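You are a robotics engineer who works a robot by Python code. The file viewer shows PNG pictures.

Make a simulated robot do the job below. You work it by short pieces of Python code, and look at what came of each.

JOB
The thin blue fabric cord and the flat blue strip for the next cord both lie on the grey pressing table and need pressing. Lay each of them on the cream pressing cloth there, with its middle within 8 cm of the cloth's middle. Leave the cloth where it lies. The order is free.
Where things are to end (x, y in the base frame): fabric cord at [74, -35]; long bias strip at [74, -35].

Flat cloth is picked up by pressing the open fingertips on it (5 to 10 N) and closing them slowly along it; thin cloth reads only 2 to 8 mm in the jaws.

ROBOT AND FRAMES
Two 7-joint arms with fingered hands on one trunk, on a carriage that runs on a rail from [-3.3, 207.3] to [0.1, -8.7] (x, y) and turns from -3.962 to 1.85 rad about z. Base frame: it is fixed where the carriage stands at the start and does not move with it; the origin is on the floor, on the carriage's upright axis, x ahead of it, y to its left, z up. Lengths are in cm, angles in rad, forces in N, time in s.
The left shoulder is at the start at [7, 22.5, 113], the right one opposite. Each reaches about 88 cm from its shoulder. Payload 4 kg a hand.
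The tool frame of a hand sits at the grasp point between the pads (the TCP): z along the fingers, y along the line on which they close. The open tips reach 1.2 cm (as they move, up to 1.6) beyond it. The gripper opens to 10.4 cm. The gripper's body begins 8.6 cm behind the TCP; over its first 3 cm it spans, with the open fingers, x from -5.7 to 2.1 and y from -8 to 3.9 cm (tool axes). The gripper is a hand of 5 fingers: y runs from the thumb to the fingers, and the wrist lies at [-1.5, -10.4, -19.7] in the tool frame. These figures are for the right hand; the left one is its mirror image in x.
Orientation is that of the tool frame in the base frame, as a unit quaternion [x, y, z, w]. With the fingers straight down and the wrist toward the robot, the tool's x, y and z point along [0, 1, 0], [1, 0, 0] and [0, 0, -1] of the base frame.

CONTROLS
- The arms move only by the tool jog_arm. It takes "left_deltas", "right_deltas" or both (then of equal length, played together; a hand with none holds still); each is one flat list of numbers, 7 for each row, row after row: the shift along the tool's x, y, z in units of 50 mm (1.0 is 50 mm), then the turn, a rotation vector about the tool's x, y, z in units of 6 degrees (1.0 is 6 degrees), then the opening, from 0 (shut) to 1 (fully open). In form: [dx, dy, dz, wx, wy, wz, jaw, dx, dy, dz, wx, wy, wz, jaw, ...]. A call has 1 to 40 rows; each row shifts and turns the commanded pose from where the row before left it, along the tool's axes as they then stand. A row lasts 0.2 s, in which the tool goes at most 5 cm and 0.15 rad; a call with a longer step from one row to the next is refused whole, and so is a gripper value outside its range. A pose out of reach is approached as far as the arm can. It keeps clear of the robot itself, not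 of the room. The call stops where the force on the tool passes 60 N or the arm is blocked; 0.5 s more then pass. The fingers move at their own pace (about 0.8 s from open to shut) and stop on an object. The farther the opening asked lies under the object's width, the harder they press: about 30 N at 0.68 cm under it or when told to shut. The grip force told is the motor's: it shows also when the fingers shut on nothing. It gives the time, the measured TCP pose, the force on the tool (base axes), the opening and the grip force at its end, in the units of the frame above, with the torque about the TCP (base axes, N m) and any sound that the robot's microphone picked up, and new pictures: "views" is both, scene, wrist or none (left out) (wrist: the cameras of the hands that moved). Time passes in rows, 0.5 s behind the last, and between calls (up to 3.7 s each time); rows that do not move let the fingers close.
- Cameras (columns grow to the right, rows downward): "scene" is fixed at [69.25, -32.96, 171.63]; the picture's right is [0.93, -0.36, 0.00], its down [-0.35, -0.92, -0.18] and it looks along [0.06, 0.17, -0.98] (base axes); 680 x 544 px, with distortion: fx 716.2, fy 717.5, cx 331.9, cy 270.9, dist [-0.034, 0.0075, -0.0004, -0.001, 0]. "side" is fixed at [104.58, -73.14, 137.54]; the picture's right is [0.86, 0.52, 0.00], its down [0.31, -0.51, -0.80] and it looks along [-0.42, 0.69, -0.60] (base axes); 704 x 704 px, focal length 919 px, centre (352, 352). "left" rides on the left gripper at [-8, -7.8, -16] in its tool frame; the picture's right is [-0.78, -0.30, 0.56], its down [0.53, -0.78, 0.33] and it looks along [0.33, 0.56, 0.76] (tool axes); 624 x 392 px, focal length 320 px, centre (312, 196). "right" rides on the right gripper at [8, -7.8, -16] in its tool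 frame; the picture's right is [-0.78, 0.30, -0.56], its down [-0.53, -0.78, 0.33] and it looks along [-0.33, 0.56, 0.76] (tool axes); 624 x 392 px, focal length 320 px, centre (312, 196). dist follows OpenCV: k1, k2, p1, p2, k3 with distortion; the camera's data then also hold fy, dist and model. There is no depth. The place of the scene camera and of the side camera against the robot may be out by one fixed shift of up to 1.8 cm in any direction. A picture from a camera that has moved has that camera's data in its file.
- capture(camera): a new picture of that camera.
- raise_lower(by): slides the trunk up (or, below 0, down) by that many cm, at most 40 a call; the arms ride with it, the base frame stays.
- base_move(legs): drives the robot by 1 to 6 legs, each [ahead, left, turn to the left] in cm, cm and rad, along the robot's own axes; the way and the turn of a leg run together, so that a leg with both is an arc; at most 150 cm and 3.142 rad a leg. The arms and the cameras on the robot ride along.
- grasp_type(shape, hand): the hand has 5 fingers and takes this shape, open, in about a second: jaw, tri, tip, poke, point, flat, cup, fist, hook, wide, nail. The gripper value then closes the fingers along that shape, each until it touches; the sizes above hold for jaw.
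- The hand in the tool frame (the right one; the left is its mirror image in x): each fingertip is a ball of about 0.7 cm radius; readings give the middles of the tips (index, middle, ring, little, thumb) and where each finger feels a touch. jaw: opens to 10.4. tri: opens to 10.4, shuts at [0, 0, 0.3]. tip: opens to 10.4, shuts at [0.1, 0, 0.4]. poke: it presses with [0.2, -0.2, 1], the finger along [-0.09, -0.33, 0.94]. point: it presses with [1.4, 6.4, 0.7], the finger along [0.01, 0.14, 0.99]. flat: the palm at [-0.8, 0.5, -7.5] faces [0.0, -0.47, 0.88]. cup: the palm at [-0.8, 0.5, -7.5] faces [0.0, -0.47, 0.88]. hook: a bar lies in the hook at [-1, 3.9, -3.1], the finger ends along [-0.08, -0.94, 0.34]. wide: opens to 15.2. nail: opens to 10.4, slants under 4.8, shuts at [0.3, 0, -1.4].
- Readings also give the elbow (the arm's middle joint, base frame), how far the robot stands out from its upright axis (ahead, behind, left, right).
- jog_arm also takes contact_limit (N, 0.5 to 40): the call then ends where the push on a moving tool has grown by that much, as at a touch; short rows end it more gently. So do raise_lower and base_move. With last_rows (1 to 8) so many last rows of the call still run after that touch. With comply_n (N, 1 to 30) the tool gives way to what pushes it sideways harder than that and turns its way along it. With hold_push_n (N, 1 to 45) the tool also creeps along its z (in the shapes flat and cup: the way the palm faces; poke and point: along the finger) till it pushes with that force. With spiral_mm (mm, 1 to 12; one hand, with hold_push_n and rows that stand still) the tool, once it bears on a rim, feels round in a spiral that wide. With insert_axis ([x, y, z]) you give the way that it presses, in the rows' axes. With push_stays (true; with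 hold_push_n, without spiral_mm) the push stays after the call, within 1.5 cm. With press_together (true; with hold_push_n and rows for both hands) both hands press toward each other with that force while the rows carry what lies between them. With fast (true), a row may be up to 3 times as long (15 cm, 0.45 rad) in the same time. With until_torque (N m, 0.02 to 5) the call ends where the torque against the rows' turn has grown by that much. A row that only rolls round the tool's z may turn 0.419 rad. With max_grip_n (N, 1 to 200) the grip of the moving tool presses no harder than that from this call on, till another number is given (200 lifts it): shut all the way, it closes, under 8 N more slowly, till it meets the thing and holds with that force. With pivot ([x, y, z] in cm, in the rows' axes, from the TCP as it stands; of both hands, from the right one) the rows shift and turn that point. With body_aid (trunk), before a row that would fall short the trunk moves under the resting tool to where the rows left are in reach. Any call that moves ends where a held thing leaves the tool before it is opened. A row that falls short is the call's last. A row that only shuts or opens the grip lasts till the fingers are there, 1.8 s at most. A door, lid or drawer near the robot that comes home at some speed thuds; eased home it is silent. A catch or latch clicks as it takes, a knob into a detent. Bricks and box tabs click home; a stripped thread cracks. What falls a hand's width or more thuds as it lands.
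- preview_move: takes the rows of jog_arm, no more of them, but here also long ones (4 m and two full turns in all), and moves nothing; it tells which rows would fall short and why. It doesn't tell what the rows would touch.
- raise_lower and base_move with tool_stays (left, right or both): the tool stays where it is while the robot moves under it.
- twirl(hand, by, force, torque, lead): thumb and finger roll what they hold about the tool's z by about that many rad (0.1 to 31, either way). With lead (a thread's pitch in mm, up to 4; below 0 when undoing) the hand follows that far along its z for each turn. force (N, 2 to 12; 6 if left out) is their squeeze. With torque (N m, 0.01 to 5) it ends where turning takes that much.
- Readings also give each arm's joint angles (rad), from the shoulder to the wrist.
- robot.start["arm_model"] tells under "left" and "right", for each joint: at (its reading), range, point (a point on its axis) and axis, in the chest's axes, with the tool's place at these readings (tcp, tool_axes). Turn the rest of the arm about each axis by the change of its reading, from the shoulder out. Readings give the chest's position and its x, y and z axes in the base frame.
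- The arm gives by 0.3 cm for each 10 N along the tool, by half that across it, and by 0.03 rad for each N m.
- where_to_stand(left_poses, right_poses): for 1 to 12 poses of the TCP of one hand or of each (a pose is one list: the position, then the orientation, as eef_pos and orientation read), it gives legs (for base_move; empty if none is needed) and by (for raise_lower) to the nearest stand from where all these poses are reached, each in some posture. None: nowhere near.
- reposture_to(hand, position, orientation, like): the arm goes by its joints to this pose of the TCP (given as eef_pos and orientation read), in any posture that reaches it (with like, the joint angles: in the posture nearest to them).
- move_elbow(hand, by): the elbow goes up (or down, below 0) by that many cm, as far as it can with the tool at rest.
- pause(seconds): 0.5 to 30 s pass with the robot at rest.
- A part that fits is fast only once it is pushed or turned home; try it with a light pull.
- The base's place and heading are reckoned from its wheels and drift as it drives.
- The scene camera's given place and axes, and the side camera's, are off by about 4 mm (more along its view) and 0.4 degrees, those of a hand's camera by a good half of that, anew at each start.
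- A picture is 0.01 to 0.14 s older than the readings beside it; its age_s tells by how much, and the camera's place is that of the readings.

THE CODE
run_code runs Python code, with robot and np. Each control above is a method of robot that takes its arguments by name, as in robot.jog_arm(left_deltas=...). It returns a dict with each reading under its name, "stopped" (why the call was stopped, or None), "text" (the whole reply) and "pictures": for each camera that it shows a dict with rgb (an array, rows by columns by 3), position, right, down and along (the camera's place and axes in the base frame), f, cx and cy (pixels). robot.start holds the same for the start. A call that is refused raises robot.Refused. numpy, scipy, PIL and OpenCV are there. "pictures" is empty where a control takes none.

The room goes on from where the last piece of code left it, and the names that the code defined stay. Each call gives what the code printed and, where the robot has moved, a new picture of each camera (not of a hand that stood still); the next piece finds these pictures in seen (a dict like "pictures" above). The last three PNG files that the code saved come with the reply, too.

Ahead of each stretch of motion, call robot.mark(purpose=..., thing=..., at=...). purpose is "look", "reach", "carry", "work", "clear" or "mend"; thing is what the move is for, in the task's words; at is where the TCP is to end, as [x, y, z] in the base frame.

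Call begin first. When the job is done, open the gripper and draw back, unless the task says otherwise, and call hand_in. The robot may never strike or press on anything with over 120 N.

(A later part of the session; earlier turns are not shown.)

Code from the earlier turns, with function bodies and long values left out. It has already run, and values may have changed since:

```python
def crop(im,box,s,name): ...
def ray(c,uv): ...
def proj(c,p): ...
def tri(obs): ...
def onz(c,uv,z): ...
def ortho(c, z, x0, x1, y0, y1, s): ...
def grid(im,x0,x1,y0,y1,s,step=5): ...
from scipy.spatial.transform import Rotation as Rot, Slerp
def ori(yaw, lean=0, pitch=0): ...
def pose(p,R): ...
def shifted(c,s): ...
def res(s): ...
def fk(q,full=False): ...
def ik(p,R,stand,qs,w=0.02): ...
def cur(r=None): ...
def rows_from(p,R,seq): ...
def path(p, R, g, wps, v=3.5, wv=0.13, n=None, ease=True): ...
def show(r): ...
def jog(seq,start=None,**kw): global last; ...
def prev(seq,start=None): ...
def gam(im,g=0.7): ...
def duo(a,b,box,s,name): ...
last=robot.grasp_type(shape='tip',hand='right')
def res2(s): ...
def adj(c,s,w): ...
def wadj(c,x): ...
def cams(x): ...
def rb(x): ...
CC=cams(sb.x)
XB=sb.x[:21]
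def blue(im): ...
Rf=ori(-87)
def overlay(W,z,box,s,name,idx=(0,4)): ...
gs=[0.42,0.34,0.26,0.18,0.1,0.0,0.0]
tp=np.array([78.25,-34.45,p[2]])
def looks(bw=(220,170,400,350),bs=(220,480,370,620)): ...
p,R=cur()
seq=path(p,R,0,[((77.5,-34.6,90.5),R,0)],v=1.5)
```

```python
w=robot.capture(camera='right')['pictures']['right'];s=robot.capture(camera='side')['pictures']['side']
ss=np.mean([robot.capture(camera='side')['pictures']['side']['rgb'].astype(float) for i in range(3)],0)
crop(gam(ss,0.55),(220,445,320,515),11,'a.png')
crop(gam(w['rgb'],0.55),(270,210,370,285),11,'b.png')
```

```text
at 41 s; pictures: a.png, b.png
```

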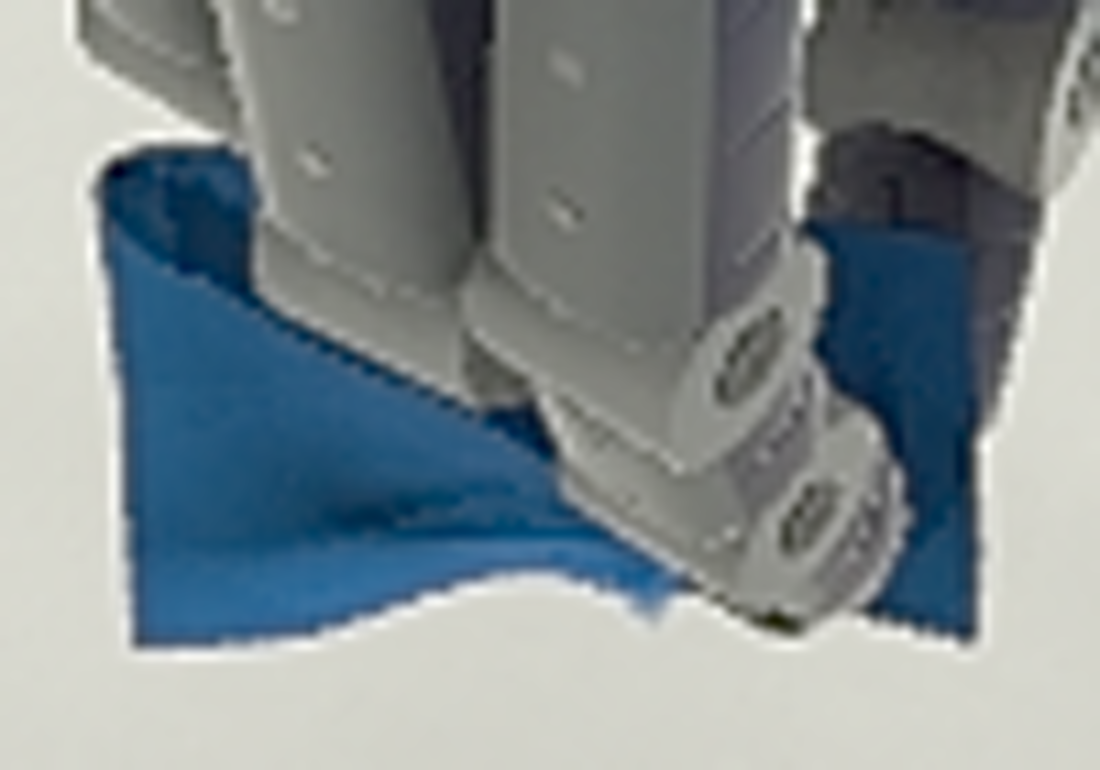

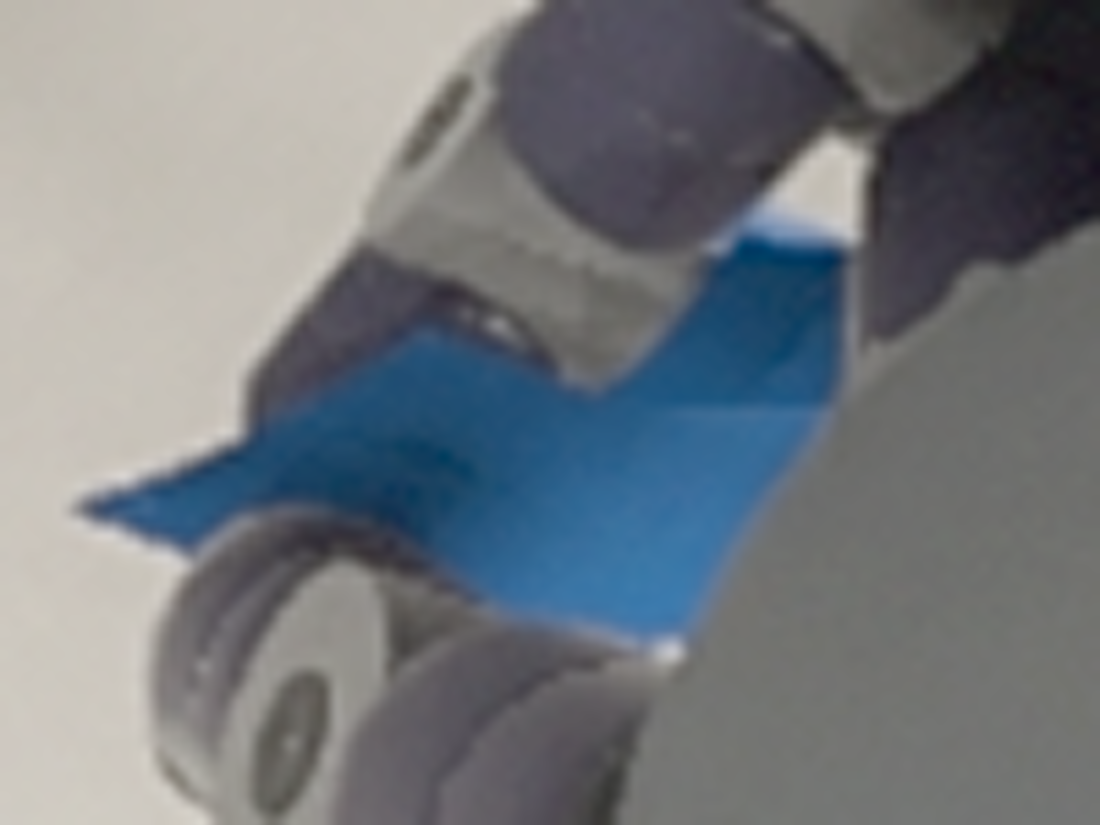

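```python
p,R=cur()
Rt=ori(-87,0,-48)
robot.mark(purpose="mend",thing="long bias strip",at=[77.5,-36.0,88.0])
seq=path(p,R,0,[((77.5,-36.0,88.0),Rt,0)],v=2,wv=0.125)
prev(seq)
r=jog(seq,views="both")
w,s=looks((220,170,420,370),(190,440,360,620))
```

```text
every row is in reach
right fingertips at the last pose, as now bent (base frame): [[77.6, -36.2, 87.5], [76.8, -40.3, 92.2], [75.1, -40.8, 92.8], [73.9, -41.2, 93.2], [77.4, -35.4, 88.5]]
stopped None
time 43.7
right_eef_pos [77.37, -36.09, 88.01]
right_orientation [0.914, 0.022, -0.008, -0.405]
right_wrist_force [0.8, 0.6, 0.4]
right_ft_torque [0.0, 0.03, -0.01]
right_width 0.84
right_grip_force 8.1
right_fingertips [[0.21, 0.45, 0.18], [-0.8, -0.21, -5.86], [-2.52, -0.34, -6.61], [-3.69, -0.52, -7.12], [0.13, -0.9, 0.19]]
right_joint angles [0.803, 1.834, -1.358, 0.958, -0.897, 1.276, -1.702]
chest position [0.09, -8.4, 112.91]
  > right_elbow: [45.35, -41.13, 118.13]
  > right joints allow a turn about the tool's z of: [0.524, -1.222]
at 44 s; pictures: scene, right, side, a.png, b.png
```

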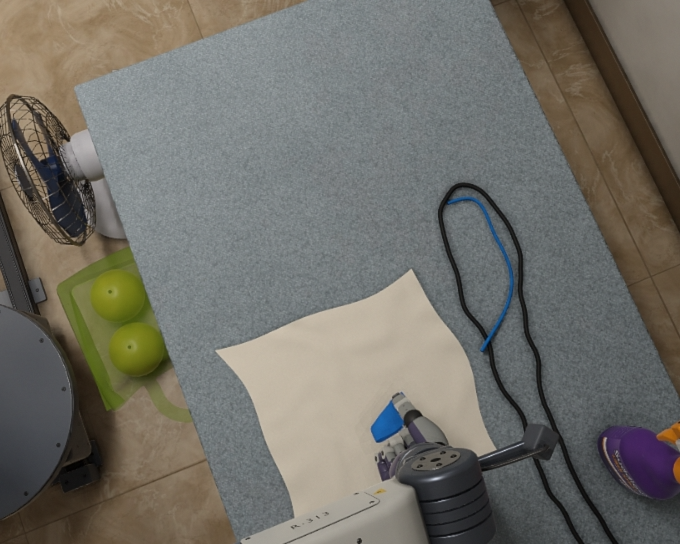

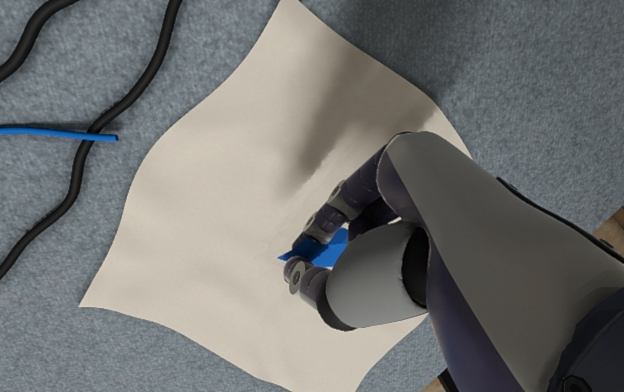

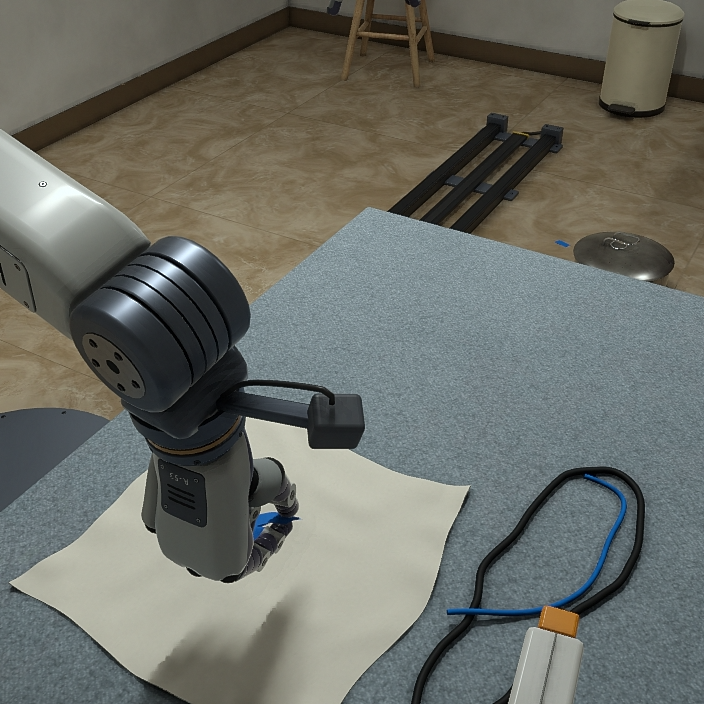

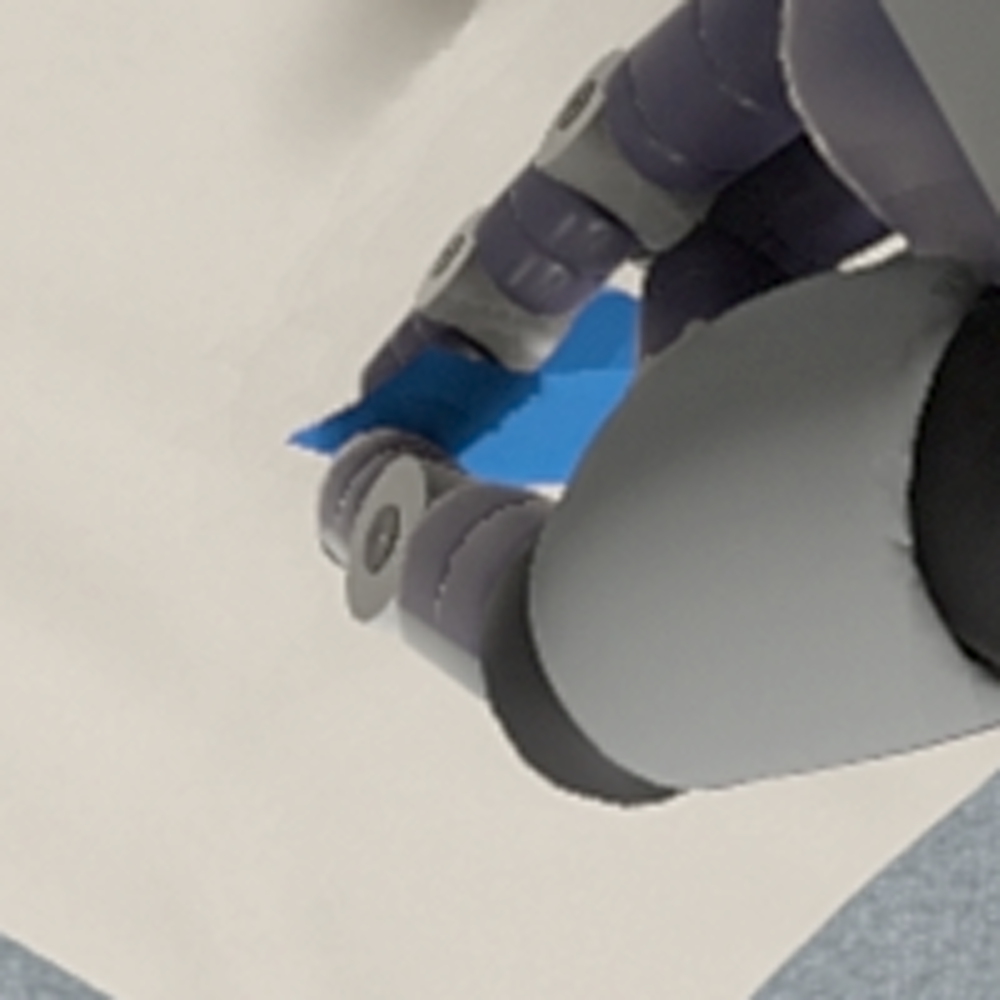

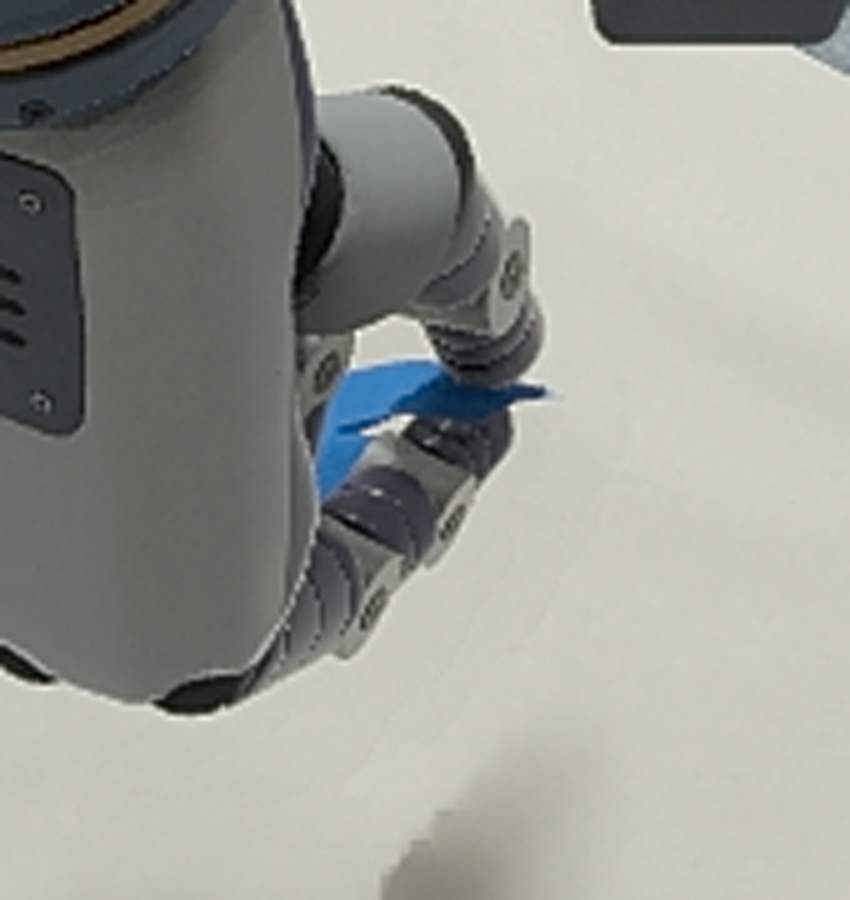

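```python
pn,Rn=cur()
pa,Ra=np.array([77.57,-34.55,90.38]),Rot.from_quat([1.0,0.028,0.002,0.001])
def wcam(p,R):
    d=dict(w);Q=R*Rn.inv()
    d['position']=p+Q.apply(w['position']-pn)
    for k in ['right','down','along']: d[k]=Q.apply(w[k])
    return d
wa=wcam(pa,Ra)
def tool(x,p=pa,R=Ra): return R.inv().apply(x-p).round(2)
for nm,a,b in [('grip low',(308.5,503),(277,256)),('grip top',(308,466),(309,240)),('flap',(279.5,500),(338,229))]:
    x,e=tri([(CC['D'],a),(wa,b)]);print(nm,x,e,tool(x))
for nm,a in [('fold low',(232,503.5)),('fold top',(229,461)),('flap',(279.5,500))]:
    print(nm,[tool(onz(CC['D'],a,z)) for z in ([89,89.5,90] if nm!='fold top' else [91.5,92,92.5])])
sc=robot.capture(camera='scene')['pictures']['scene']
crop(gam(sc['rgb']),(350,380,440,470),9,'c.png')
for nm,a in [('fold low',(371,430)),('fold top',(377,442))]:
    print(nm,[tool(onz(CC['S'],a,z),pn,Rn) for z in [85,86,87,88]])
```

```text
grip low [ 78.93 -33.89  88.92] [0.1, 0.1] [ 1.39 -0.59  1.46]
grip top [ 79.04 -33.98  92.61] [0.11, 0.11] [ 1.51 -0.48 -2.23]
flap [ 77.68 -36.31  91.31] [0.78, 0.78] [ 0.02  1.77 -0.93]
fold low [array([-3.1 ,  2.11,  1.37]), array([-2.79,  2.49,  0.87]), array([-2.49,  2.88,  0.38])]
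fold top [array([-4.05,  0.77, -1.13]), array([-3.71,  1.2 , -1.63]), array([-3.37,  1.62, -2.13])]
flap [array([-0.38,  0.23,  1.38]), array([-0.1 ,  0.64,  0.88]), array([0.18, 1.04, 0.38])]
fold low [array([-3.78,  2.55,  1.65]), array([-3.81,  1.77,  1.02]), array([-3.85,  0.99,  0.4 ]), array([-3.88,  0.2 , -0.23])]
fold top [array([-3.69,  3.58,  0.52]), array([-3.73,  2.78, -0.1 ]), array([-3.76,  1.99, -0.71]), array([-3.8 ,  1.19, -1.32])]
at 44 s; pictures: c.png
```

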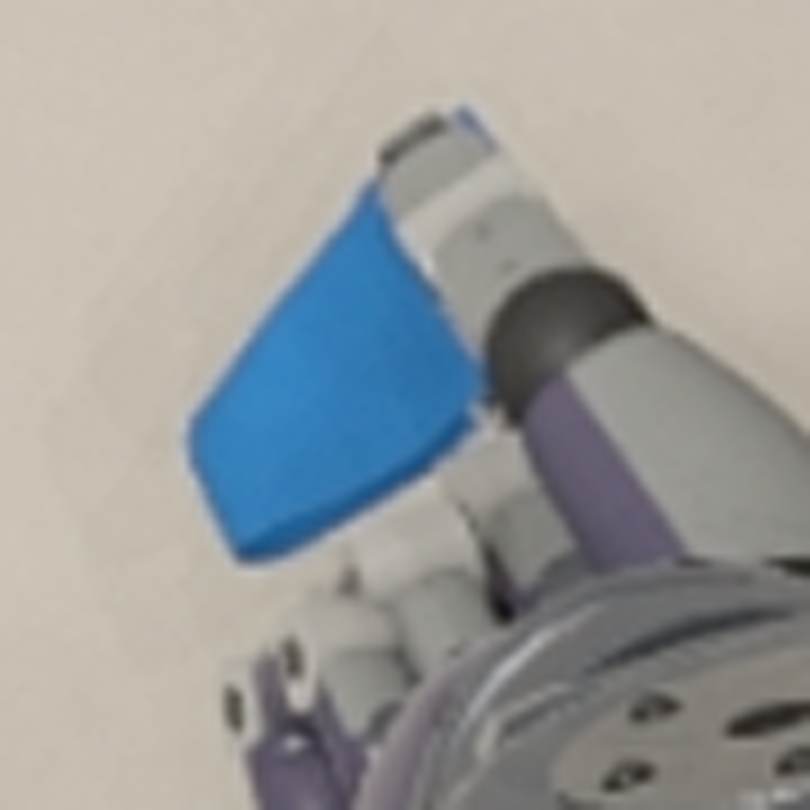

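```python
p,R=cur()
Rd=ori(-80,0,-8)
pd=np.array([73.2,-34.0,84.0])
robot.mark(purpose="mend",thing="long bias strip",at=[73.2,-34.0,84.0])
seq=path(p,R,0,[((73.8,-34.3,85.6),ori(-81,0,-14),0),(pd,Rd,0)],v=1.2,wv=0.125)
seq+=[(pd,Rd,g) for g in [0.12,0.26,0.42]]
r=jog(seq,views="both")
w,s=looks((220,170,420,370),(150,460,320,620))
```

```text
stopped None
time 47.6
right_eef_pos [73.33, -34.12, 83.9]
right_orientation [0.994, 0.089, -0.008, -0.07]
right_wrist_force [0.0, 0.4, 0.3]
right_ft_torque [-0.03, -0.01, 0.02]
right_width 4.31
right_grip_force 0.1
right_fingertips [[-0.02, 2.98, 0.4], [-0.89, -0.38, -4.64], [-2.47, -0.81, -5.55], [-3.57, -0.96, -6.16], [-0.03, -2.92, 0.3]]
right_joint angles [0.461, 1.887, -1.079, 1.548, -1.716, 1.25, -0.983]
chest position [0.25, -8.39, 113.03]
  > right_mean force: [0.18, 0.1, -0.1]
  > right_elbow: [45.98, -39.55, 121.33]
  > right joints allow a turn about the tool's z of: [1.745, -1.222]
at 48 s; pictures: scene, right, side, a.png, b.png
```

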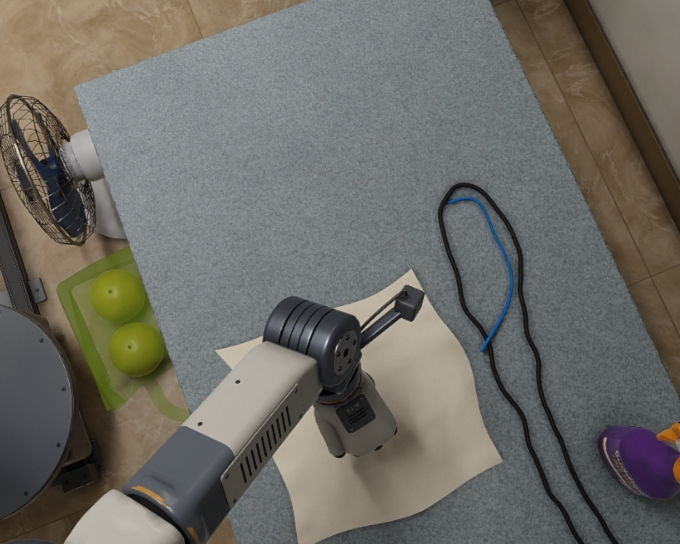

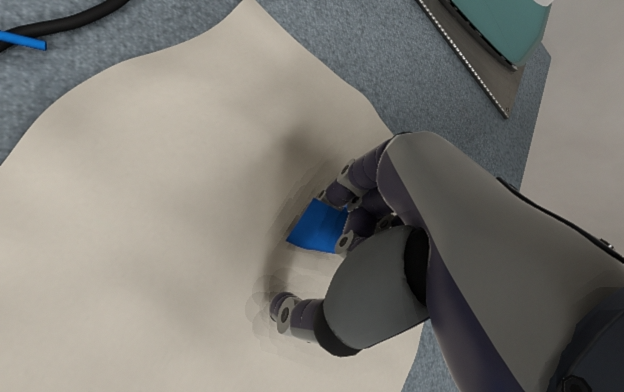

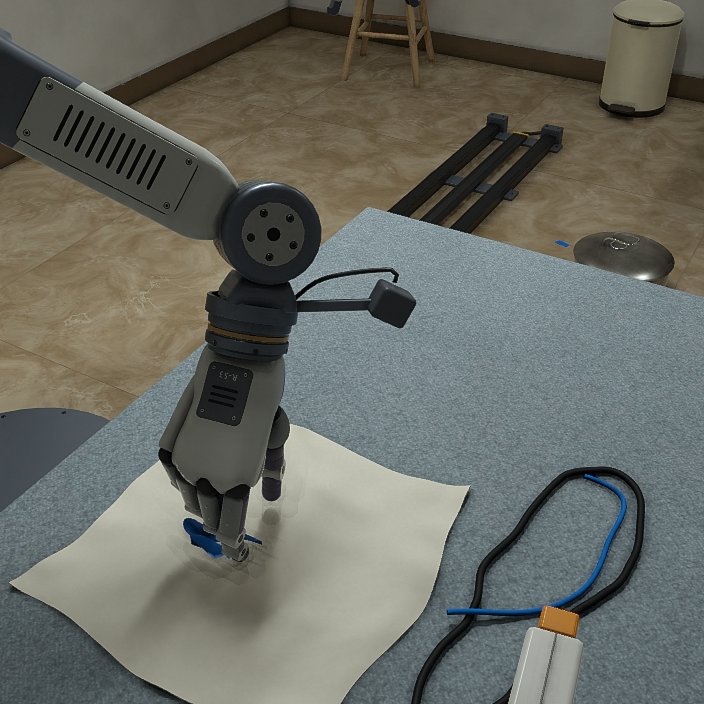

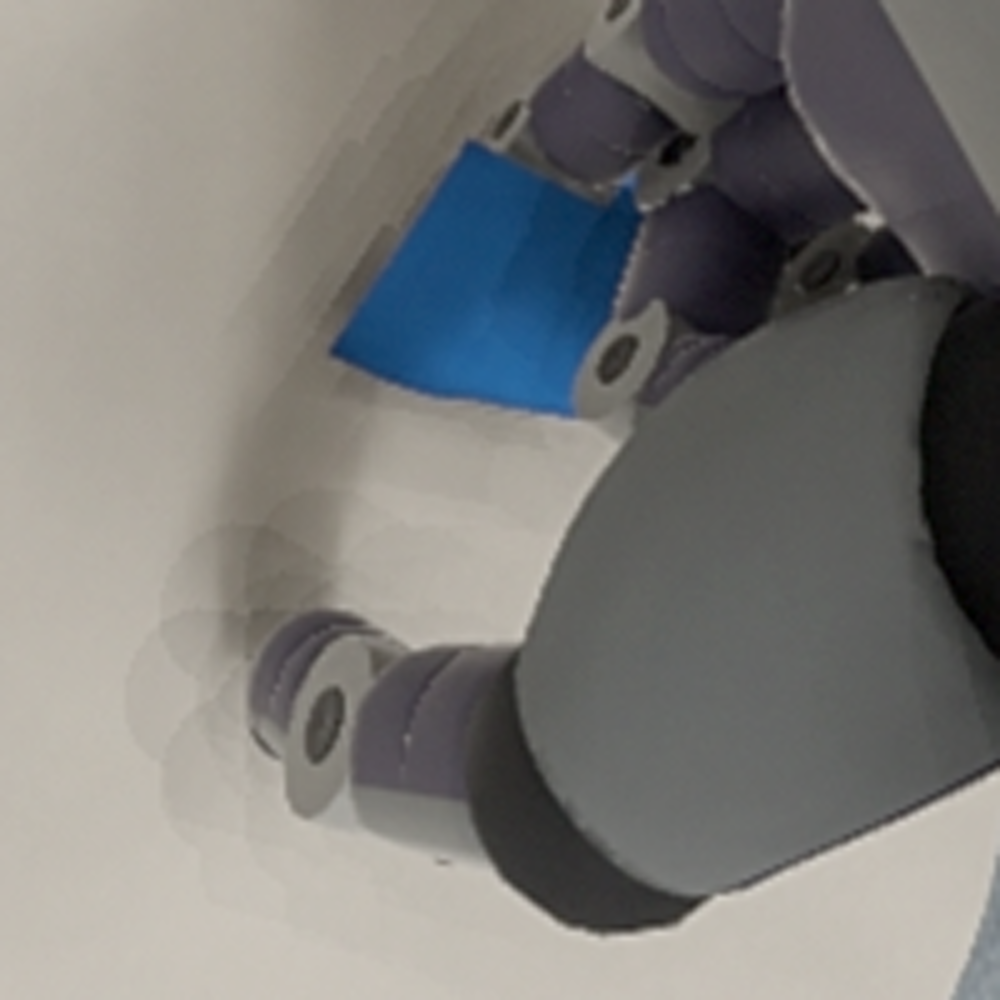

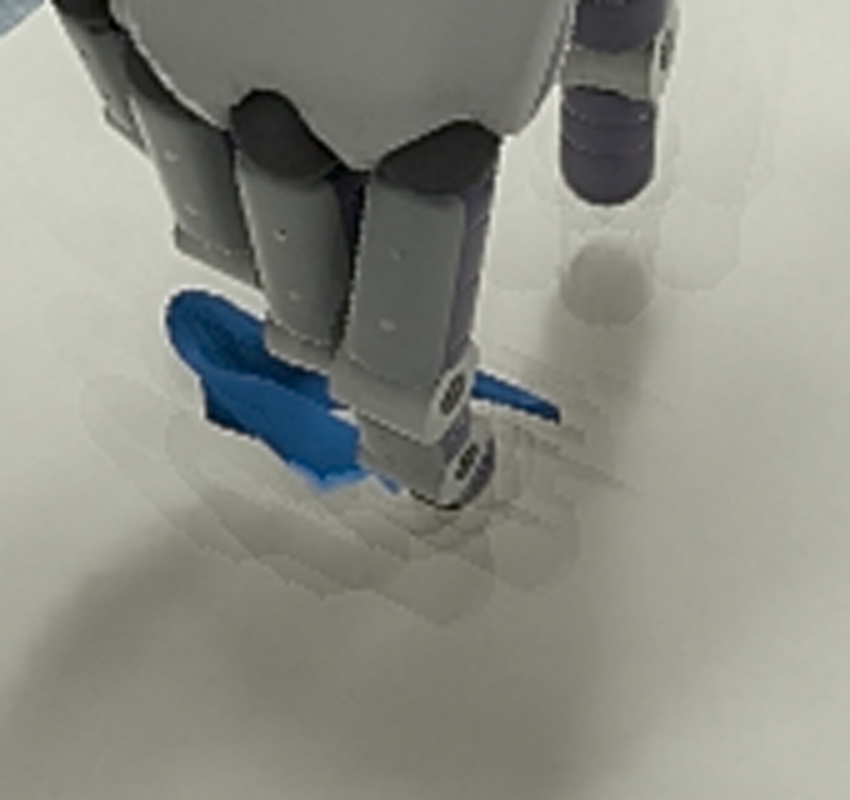

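```python
p,R=cur()
xt,yt=R.apply([1,0,0]),R.apply([0,1,0]);yt[2]=0
def tocord(Rc):
    a=p+1.3*yt+0.8*xt+[0,0,0.25];b=p+1.6*yt+3.0*xt+[0,0,0.9]
    s1=[(p+0.5*yt+0.2*xt+[0,0,0.1],R,0.42),(a,R,0.42),((a+b)/2,R,0.42),(b,R,0.42)]
    return s1+path(b,R,0.42,[((82,-33.5,89),ori(-72,3,-3),0.36),((90.5,-31.2,88.5),ori(-57,6,0),0.25),((92.9,-30.6,86.0),Rc,0.23)],v=3.0)
for Rc in [ori(-54),ori(-52,8),ori(-52,12)]:
    prev(tocord(Rc)+[((92.9,-30.6,83.0),Rc,0.23)])
    print(ik((92.9,-30.6,83.0),Rc,(np.array([0.1,-8.5,113]),0.904),np.array(last['right_joint angles'])))
```

```text
every row is in reach
right fingertips at the last pose, as now bent (base frame): [[94.4, -32.8, 82.7], [91.8, -30.7, 87.8], [90.3, -31.4, 88.6], [89.3, -31.9, 89.3], [91.0, -28.1, 82.8]]
(array([ 1.12100782,  1.24182345, -1.23253556,  0.55717155, -2.20169645,
        1.1787634 , -1.82297852]), np.float64(0.00013803362130811466), array([ 54.20263161, -27.17460309, 108.04407804]))
every row is in reach
right fingertips at the last pose, as now bent (base frame): [[94.5, -32.7, 82.7], [91.3, -31.1, 87.6], [89.7, -31.9, 88.2], [88.7, -32.5, 88.7], [91.0, -28.2, 82.8]]
(array([ 0.89633114,  1.3761461 , -1.06531042,  0.78854791, -2.17370796,
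        1.07397854, -1.68240397]), np.float64(7.76127191058455e-05), array([ 52.43295902, -31.77105075, 108.57602413]))
every row is in reach
right fingertips at the last pose, as now bent (base frame): [[94.6, -32.7, 82.7], [91.0, -31.3, 87.5], [89.5, -32.1, 88.0], [88.4, -32.7, 88.4], [91.0, -28.2, 82.8]]
(array([ 0.79888007,  1.4251248 , -1.01954039,  0.86359893, -2.14908755,
        1.00713178, -1.59979513]), np.float64(6.273688834016613e-05), array([ 51.73217885, -33.26469969, 109.13102716]))
at 48 s; pictures: scene, side
```

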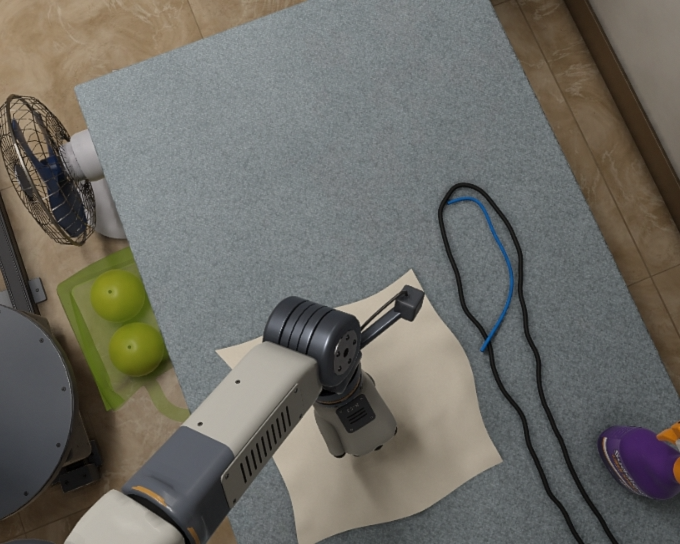

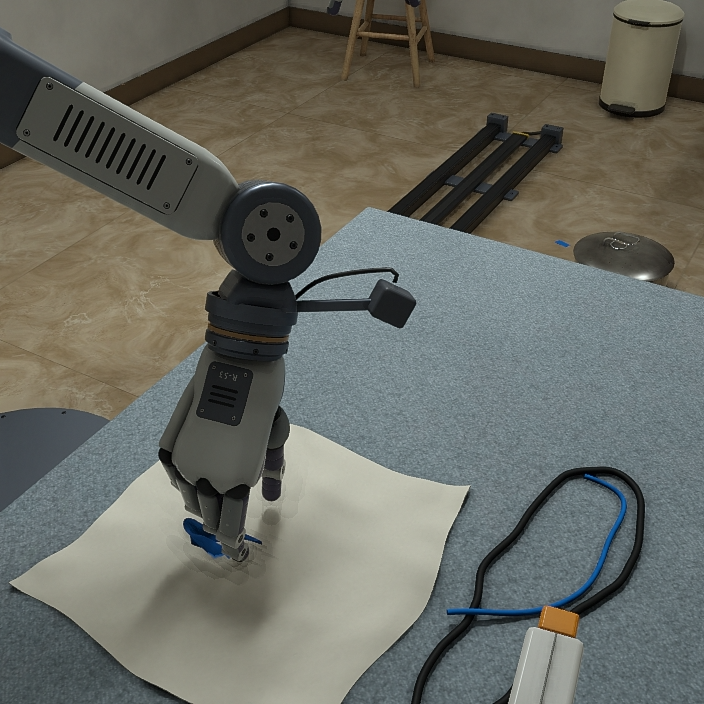

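```python
Rc=ori(-53,6)
seq=tocord(Rc)
robot.mark(purpose="reach",thing="fabric cord",at=[92.9,-30.6,83.0])
r=jog(seq,views="both")
W4=robot.capture(camera='right')['pictures']['right']
overlay(W4,82.65,(200,170,400,350),5,'a.png')
```

```text
stopped None
time 50.7
right_eef_pos [92.59, -30.58, 86.25]
right_orientation [0.948, 0.316, 0.047, -0.017]
right_wrist_force [-0.2, 0.2, -0.3]
right_ft_torque [-0.04, -0.01, 0.0]
right_width 1.98
right_grip_force 0.1
right_fingertips [[0.08, 1.18, 0.32], [-0.85, -0.4, -5.06], [-2.55, -0.67, -5.77], [-3.55, -0.77, -6.38], [0.08, -1.22, 0.04]]
right_joint angles [0.691, 1.33, -0.567, 0.803, -2.395, 1.255, -1.789]
chest position [0.26, -8.39, 113.03]
  > right_elbow: [52.37, -31.69, 107.0]
  > right joints allow a turn about the tool's z of: [0.349, -0.873]
at 51 s; pictures: scene, right, side, a.png
```

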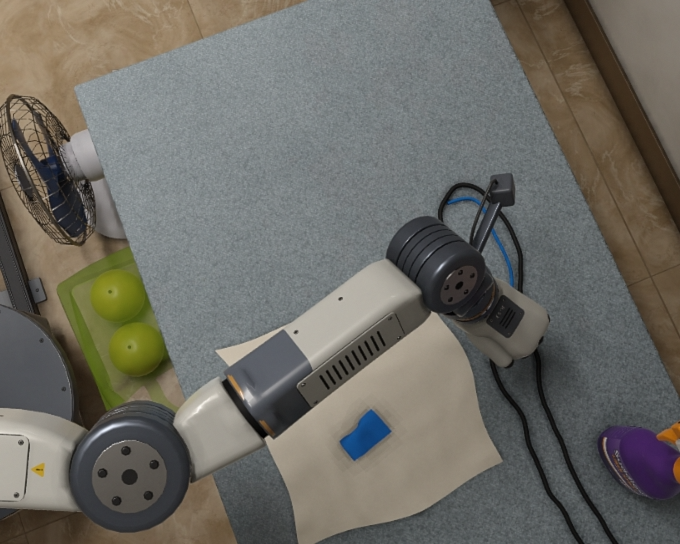

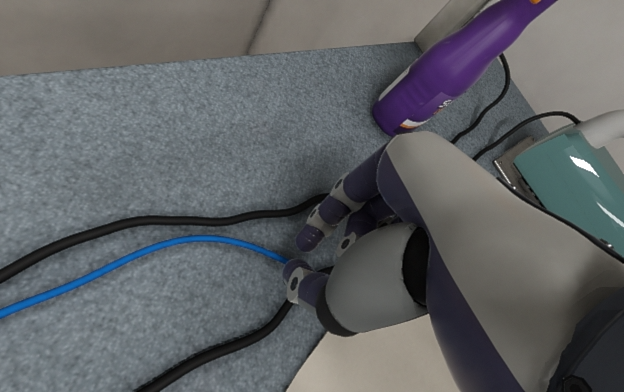

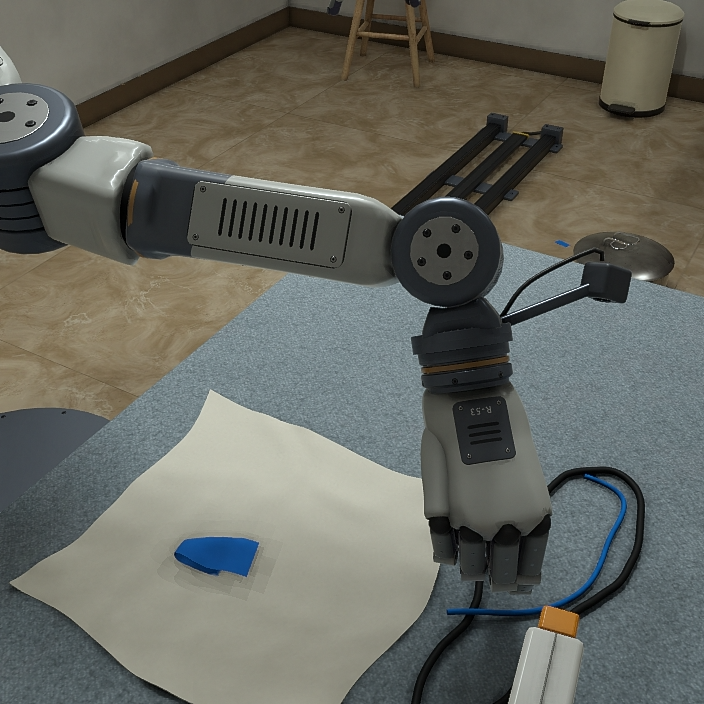

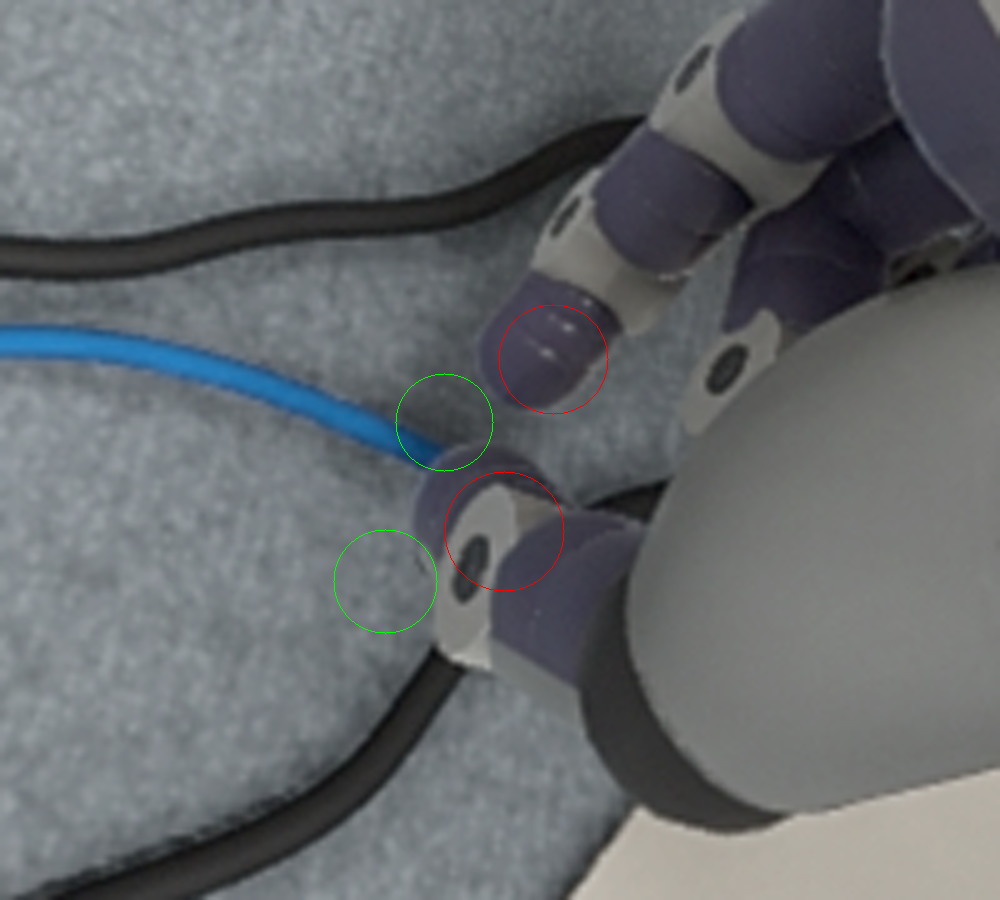

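```python
p,R=cur()
print({a:b for a,b in W4.items() if a!='rgb'})
b=blue(W4['rgb'])
cl=[]
for u in range(200,284,10):
    col=np.clip(b[225:275,u]-0.2,0,None);v=225+(col*np.arange(50)).sum()/col.sum();cl.append((u,v))
    x=onz(W4,(u,v),82.55);print(u,round(v,1),x.round(2),R.inv().apply(x-p).round(2),onz(wadj(W4,XB[15:21]),(u,v),82.55).round(2))
for nm,uv in [('near cable',(285,309)),('near cable',(270,327)),('near cable',(326,269.5)),('far',(280,213)),('far',(300,206)),('far',(320,197))]:
    print(nm,onz(W4,uv,82.35).round(2))
for nm,uv,i in [('index',(306,240.5),0),('thumb',(295,272),4)]:
    t=p+R.apply(last['right_fingertips'][i]);print(nm,t.round(2),onz(W4,uv,t[2]).round(2))
```

```text
{'position': array([ 93.21, -20.53, 102.93]), 'right': array([-0.4856, -0.7345,  0.4739]), 'down': array([-0.8647,  0.324 , -0.384 ]), 'along': array([ 0.1285, -0.5964, -0.7924]), 'f': 320.0, 'cx': 312.0, 'cy': 196.0, 'age_s': 0.025}
200 237.7 [ 96.96 -26.53  82.55] [ 5.53 -0.6   4.27] [ 96.98 -26.46  82.55]
210 238.0 [ 96.69 -27.09  82.55] [ 4.98 -0.32  4.22] [ 96.72 -27.01  82.55]
220 238.8 [ 96.38 -27.64  82.55] [ 4.4  -0.07  4.16] [ 96.41 -27.55  82.55]
230 240.5 [ 96.01 -28.18  82.55] [3.78 0.14 4.1 ] [ 96.05 -28.08  82.55]
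240 242.9 [ 95.58 -28.71  82.55] [3.12 0.31 4.03] [ 95.63 -28.61  82.55]
250 245.8 [ 95.11 -29.24  82.55] [2.43 0.45 3.96] [ 95.17 -29.13  82.55]
260 249.5 [ 94.58 -29.76  82.55] [1.71 0.55 3.89] [ 94.65 -29.64  82.55]
270 253.8 [ 94.   -30.27  82.55] [0.94 0.61 3.81] [ 94.09 -30.14  82.55]
280 258.1 [ 93.42 -30.79  82.55] [0.17 0.67 3.73] [ 93.51 -30.65  82.55]
near cable [ 90.32 -29.46  82.35]
near cable [ 89.92 -28.    82.35]
near cable [ 91.02 -33.79  82.35]
far [ 96.35 -32.63  82.35]
far [ 96.21 -34.52  82.35]
far [ 96.2  -36.69  82.35]
index [ 93.39 -31.46  85.94] [ 93.56 -31.22  85.94]
thumb [ 91.92 -29.55  86.22] [ 92.27 -29.36  86.22]
at 51 s; pictures: none, as the robot has not moved
```

```python
g=0.27
seq=[((92.95,-30.76,85.2),Rc,g),((93.15,-30.85,84.3),Rc,g)]+[((93.15,-30.85,z),Rc,g) for z in np.arange(83.9,82.2,-0.25)]
r=jog(seq,contact_limit=2.5,views="both")
w,s=looks((220,190,380,330),(440,520,600,660))
```

```text
stopped stopped in row 7 (right hand): the force on the tool changed by as much as was asked; the commanded pose now lies on the row's line, as far along as the tool got
time 53.1
right_eef_pos [93.23, -30.63, 83.09]
right_orientation [0.948, 0.315, 0.048, -0.016]
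right_wrist_force [0.1, -0.2, -0.3]
right_ft_torque [-0.05, -0.01, 0.0]
right_width 2.75
right_grip_force 0.0
right_fingertips [[-0.03, 2.14, 0.36], [-0.9, -0.43, -4.65], [-2.49, -0.68, -5.58], [-3.69, -0.74, -6.21], [-0.03, -2.15, 0.26]]
right_joint angles [0.716, 1.267, -0.586, 0.7, -2.428, 1.185, -1.805]
chest position [0.24, -8.39, 113.03]
  > right_touch: [[0.31, 2.26, 1.32], -, -, -, -]
  > right_elbow: [52.6, -29.94, 105.58]
  > right joints allow a turn about the tool's z of: [0.349, -0.873]
  > stopped in row 7 (right hand): the force on the tool changed by as much as was asked; the commanded pose now lies on the row's line, as far along as the tool got
at 53 s; pictures: scene, right, side, a.png, b.png
```

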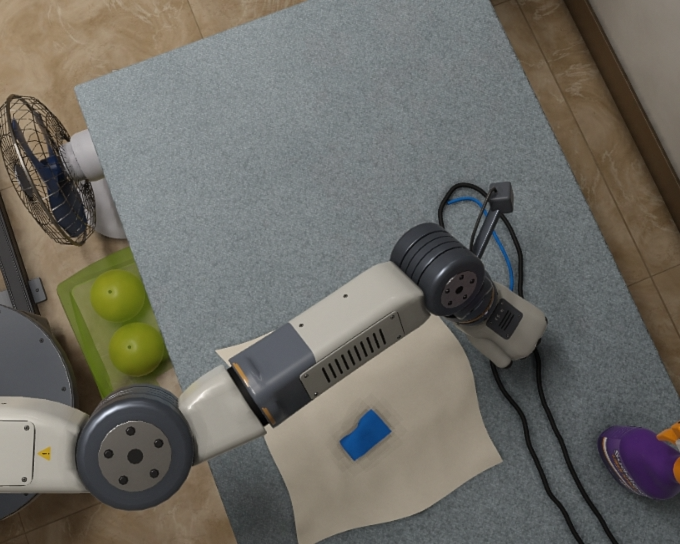

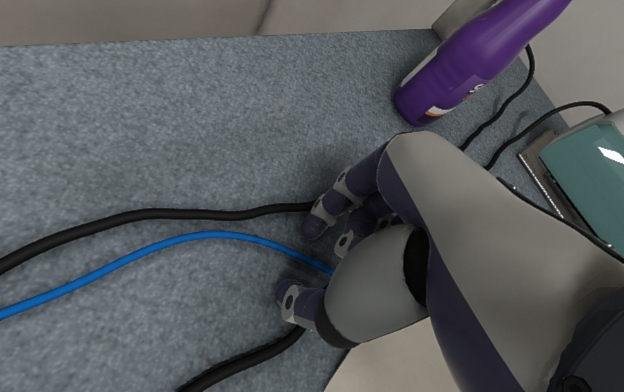

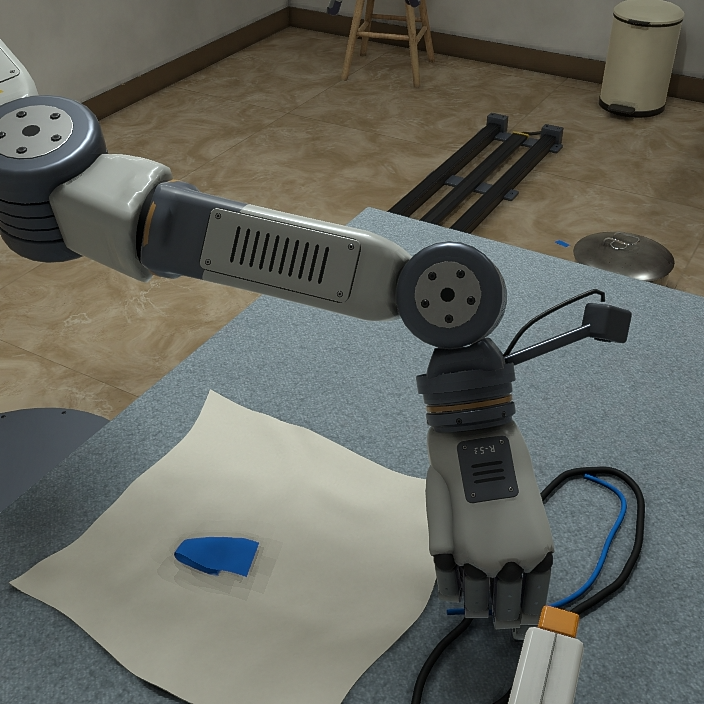

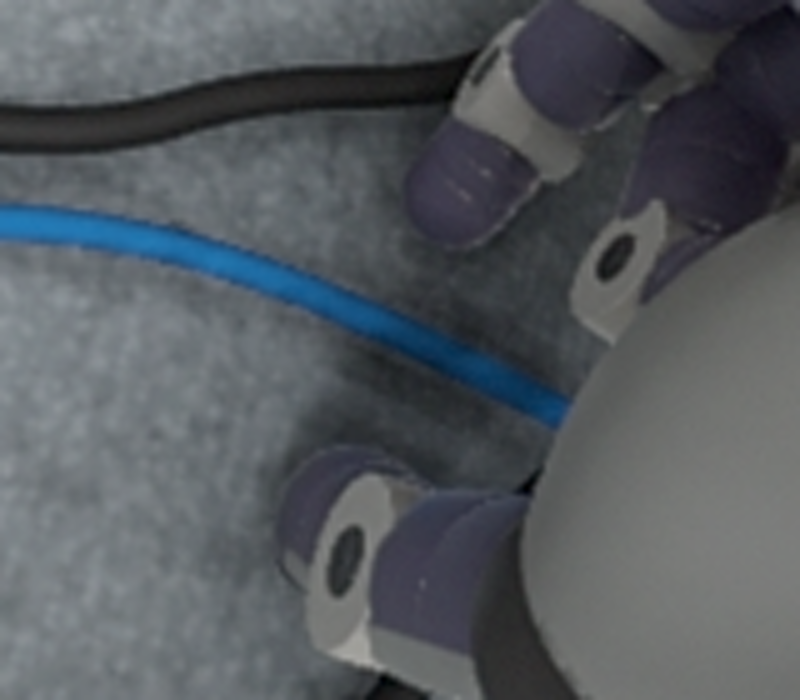

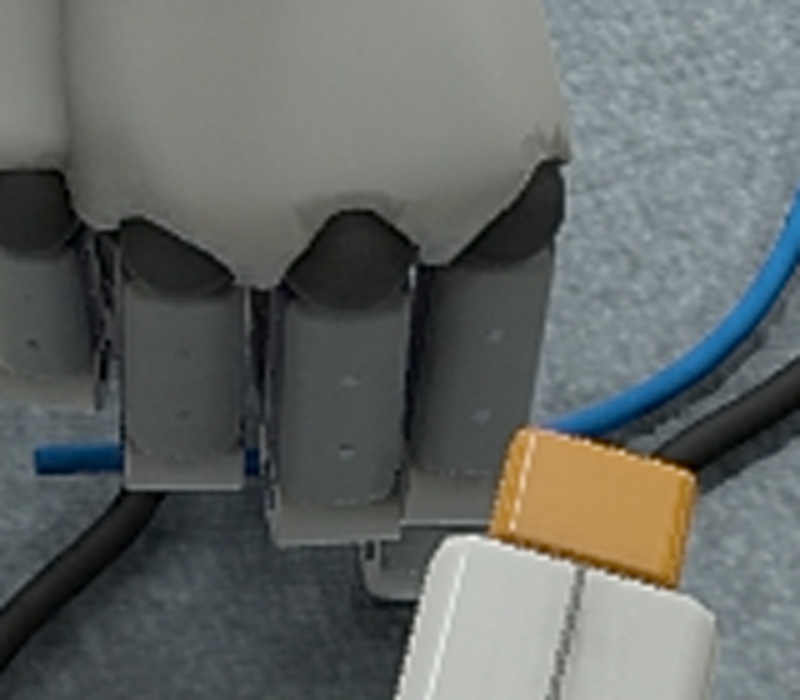

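```python
gs=[0.27,0.27,0.21,0.15,0.09,0.0,0.0]
rows=[]
for i,g in enumerate(gs): rows+=[0,0.03 if i==0 else 0,0,0,0,0,g]
last=robot.jog_arm(right_deltas=rows,hold_push_n=3,max_grip_n=10,views="both");show(last)
w,s=looks((220,190,380,330),(440,520,600,660))
```

```text
stopped None
time 55.4
right_eef_pos [93.37, -30.79, 83.08]
right_orientation [0.948, 0.315, 0.048, -0.018]
right_wrist_force [0.4, 0.6, 3.1]
right_ft_torque [-0.02, -0.02, 0.02]
right_width 0.74
right_grip_force 9.6
right_fingertips [[0.2, 0.47, 0.21], [-0.92, -0.37, -5.65], [-2.4, -0.75, -6.38], [-3.58, -0.66, -6.84], [0.04, -0.6, 0.14]]
right_joint angles [0.721, 1.262, -0.588, 0.686, -2.429, 1.178, -1.812]
chest position [0.2, -8.37, 113.03]
  > right_mean force: [0.0, 0.34, 2.13]
  > right_touch: [[0.4, 0.57, 0.94], -, -, -, [0.02, -0.88, 1.02]]
  > right_elbow: [52.9, -29.8, 105.61]
  > right joints allow a turn about the tool's z of: [0.349, -0.873]
at 55 s; pictures: scene, right, side, a.png, b.png
```

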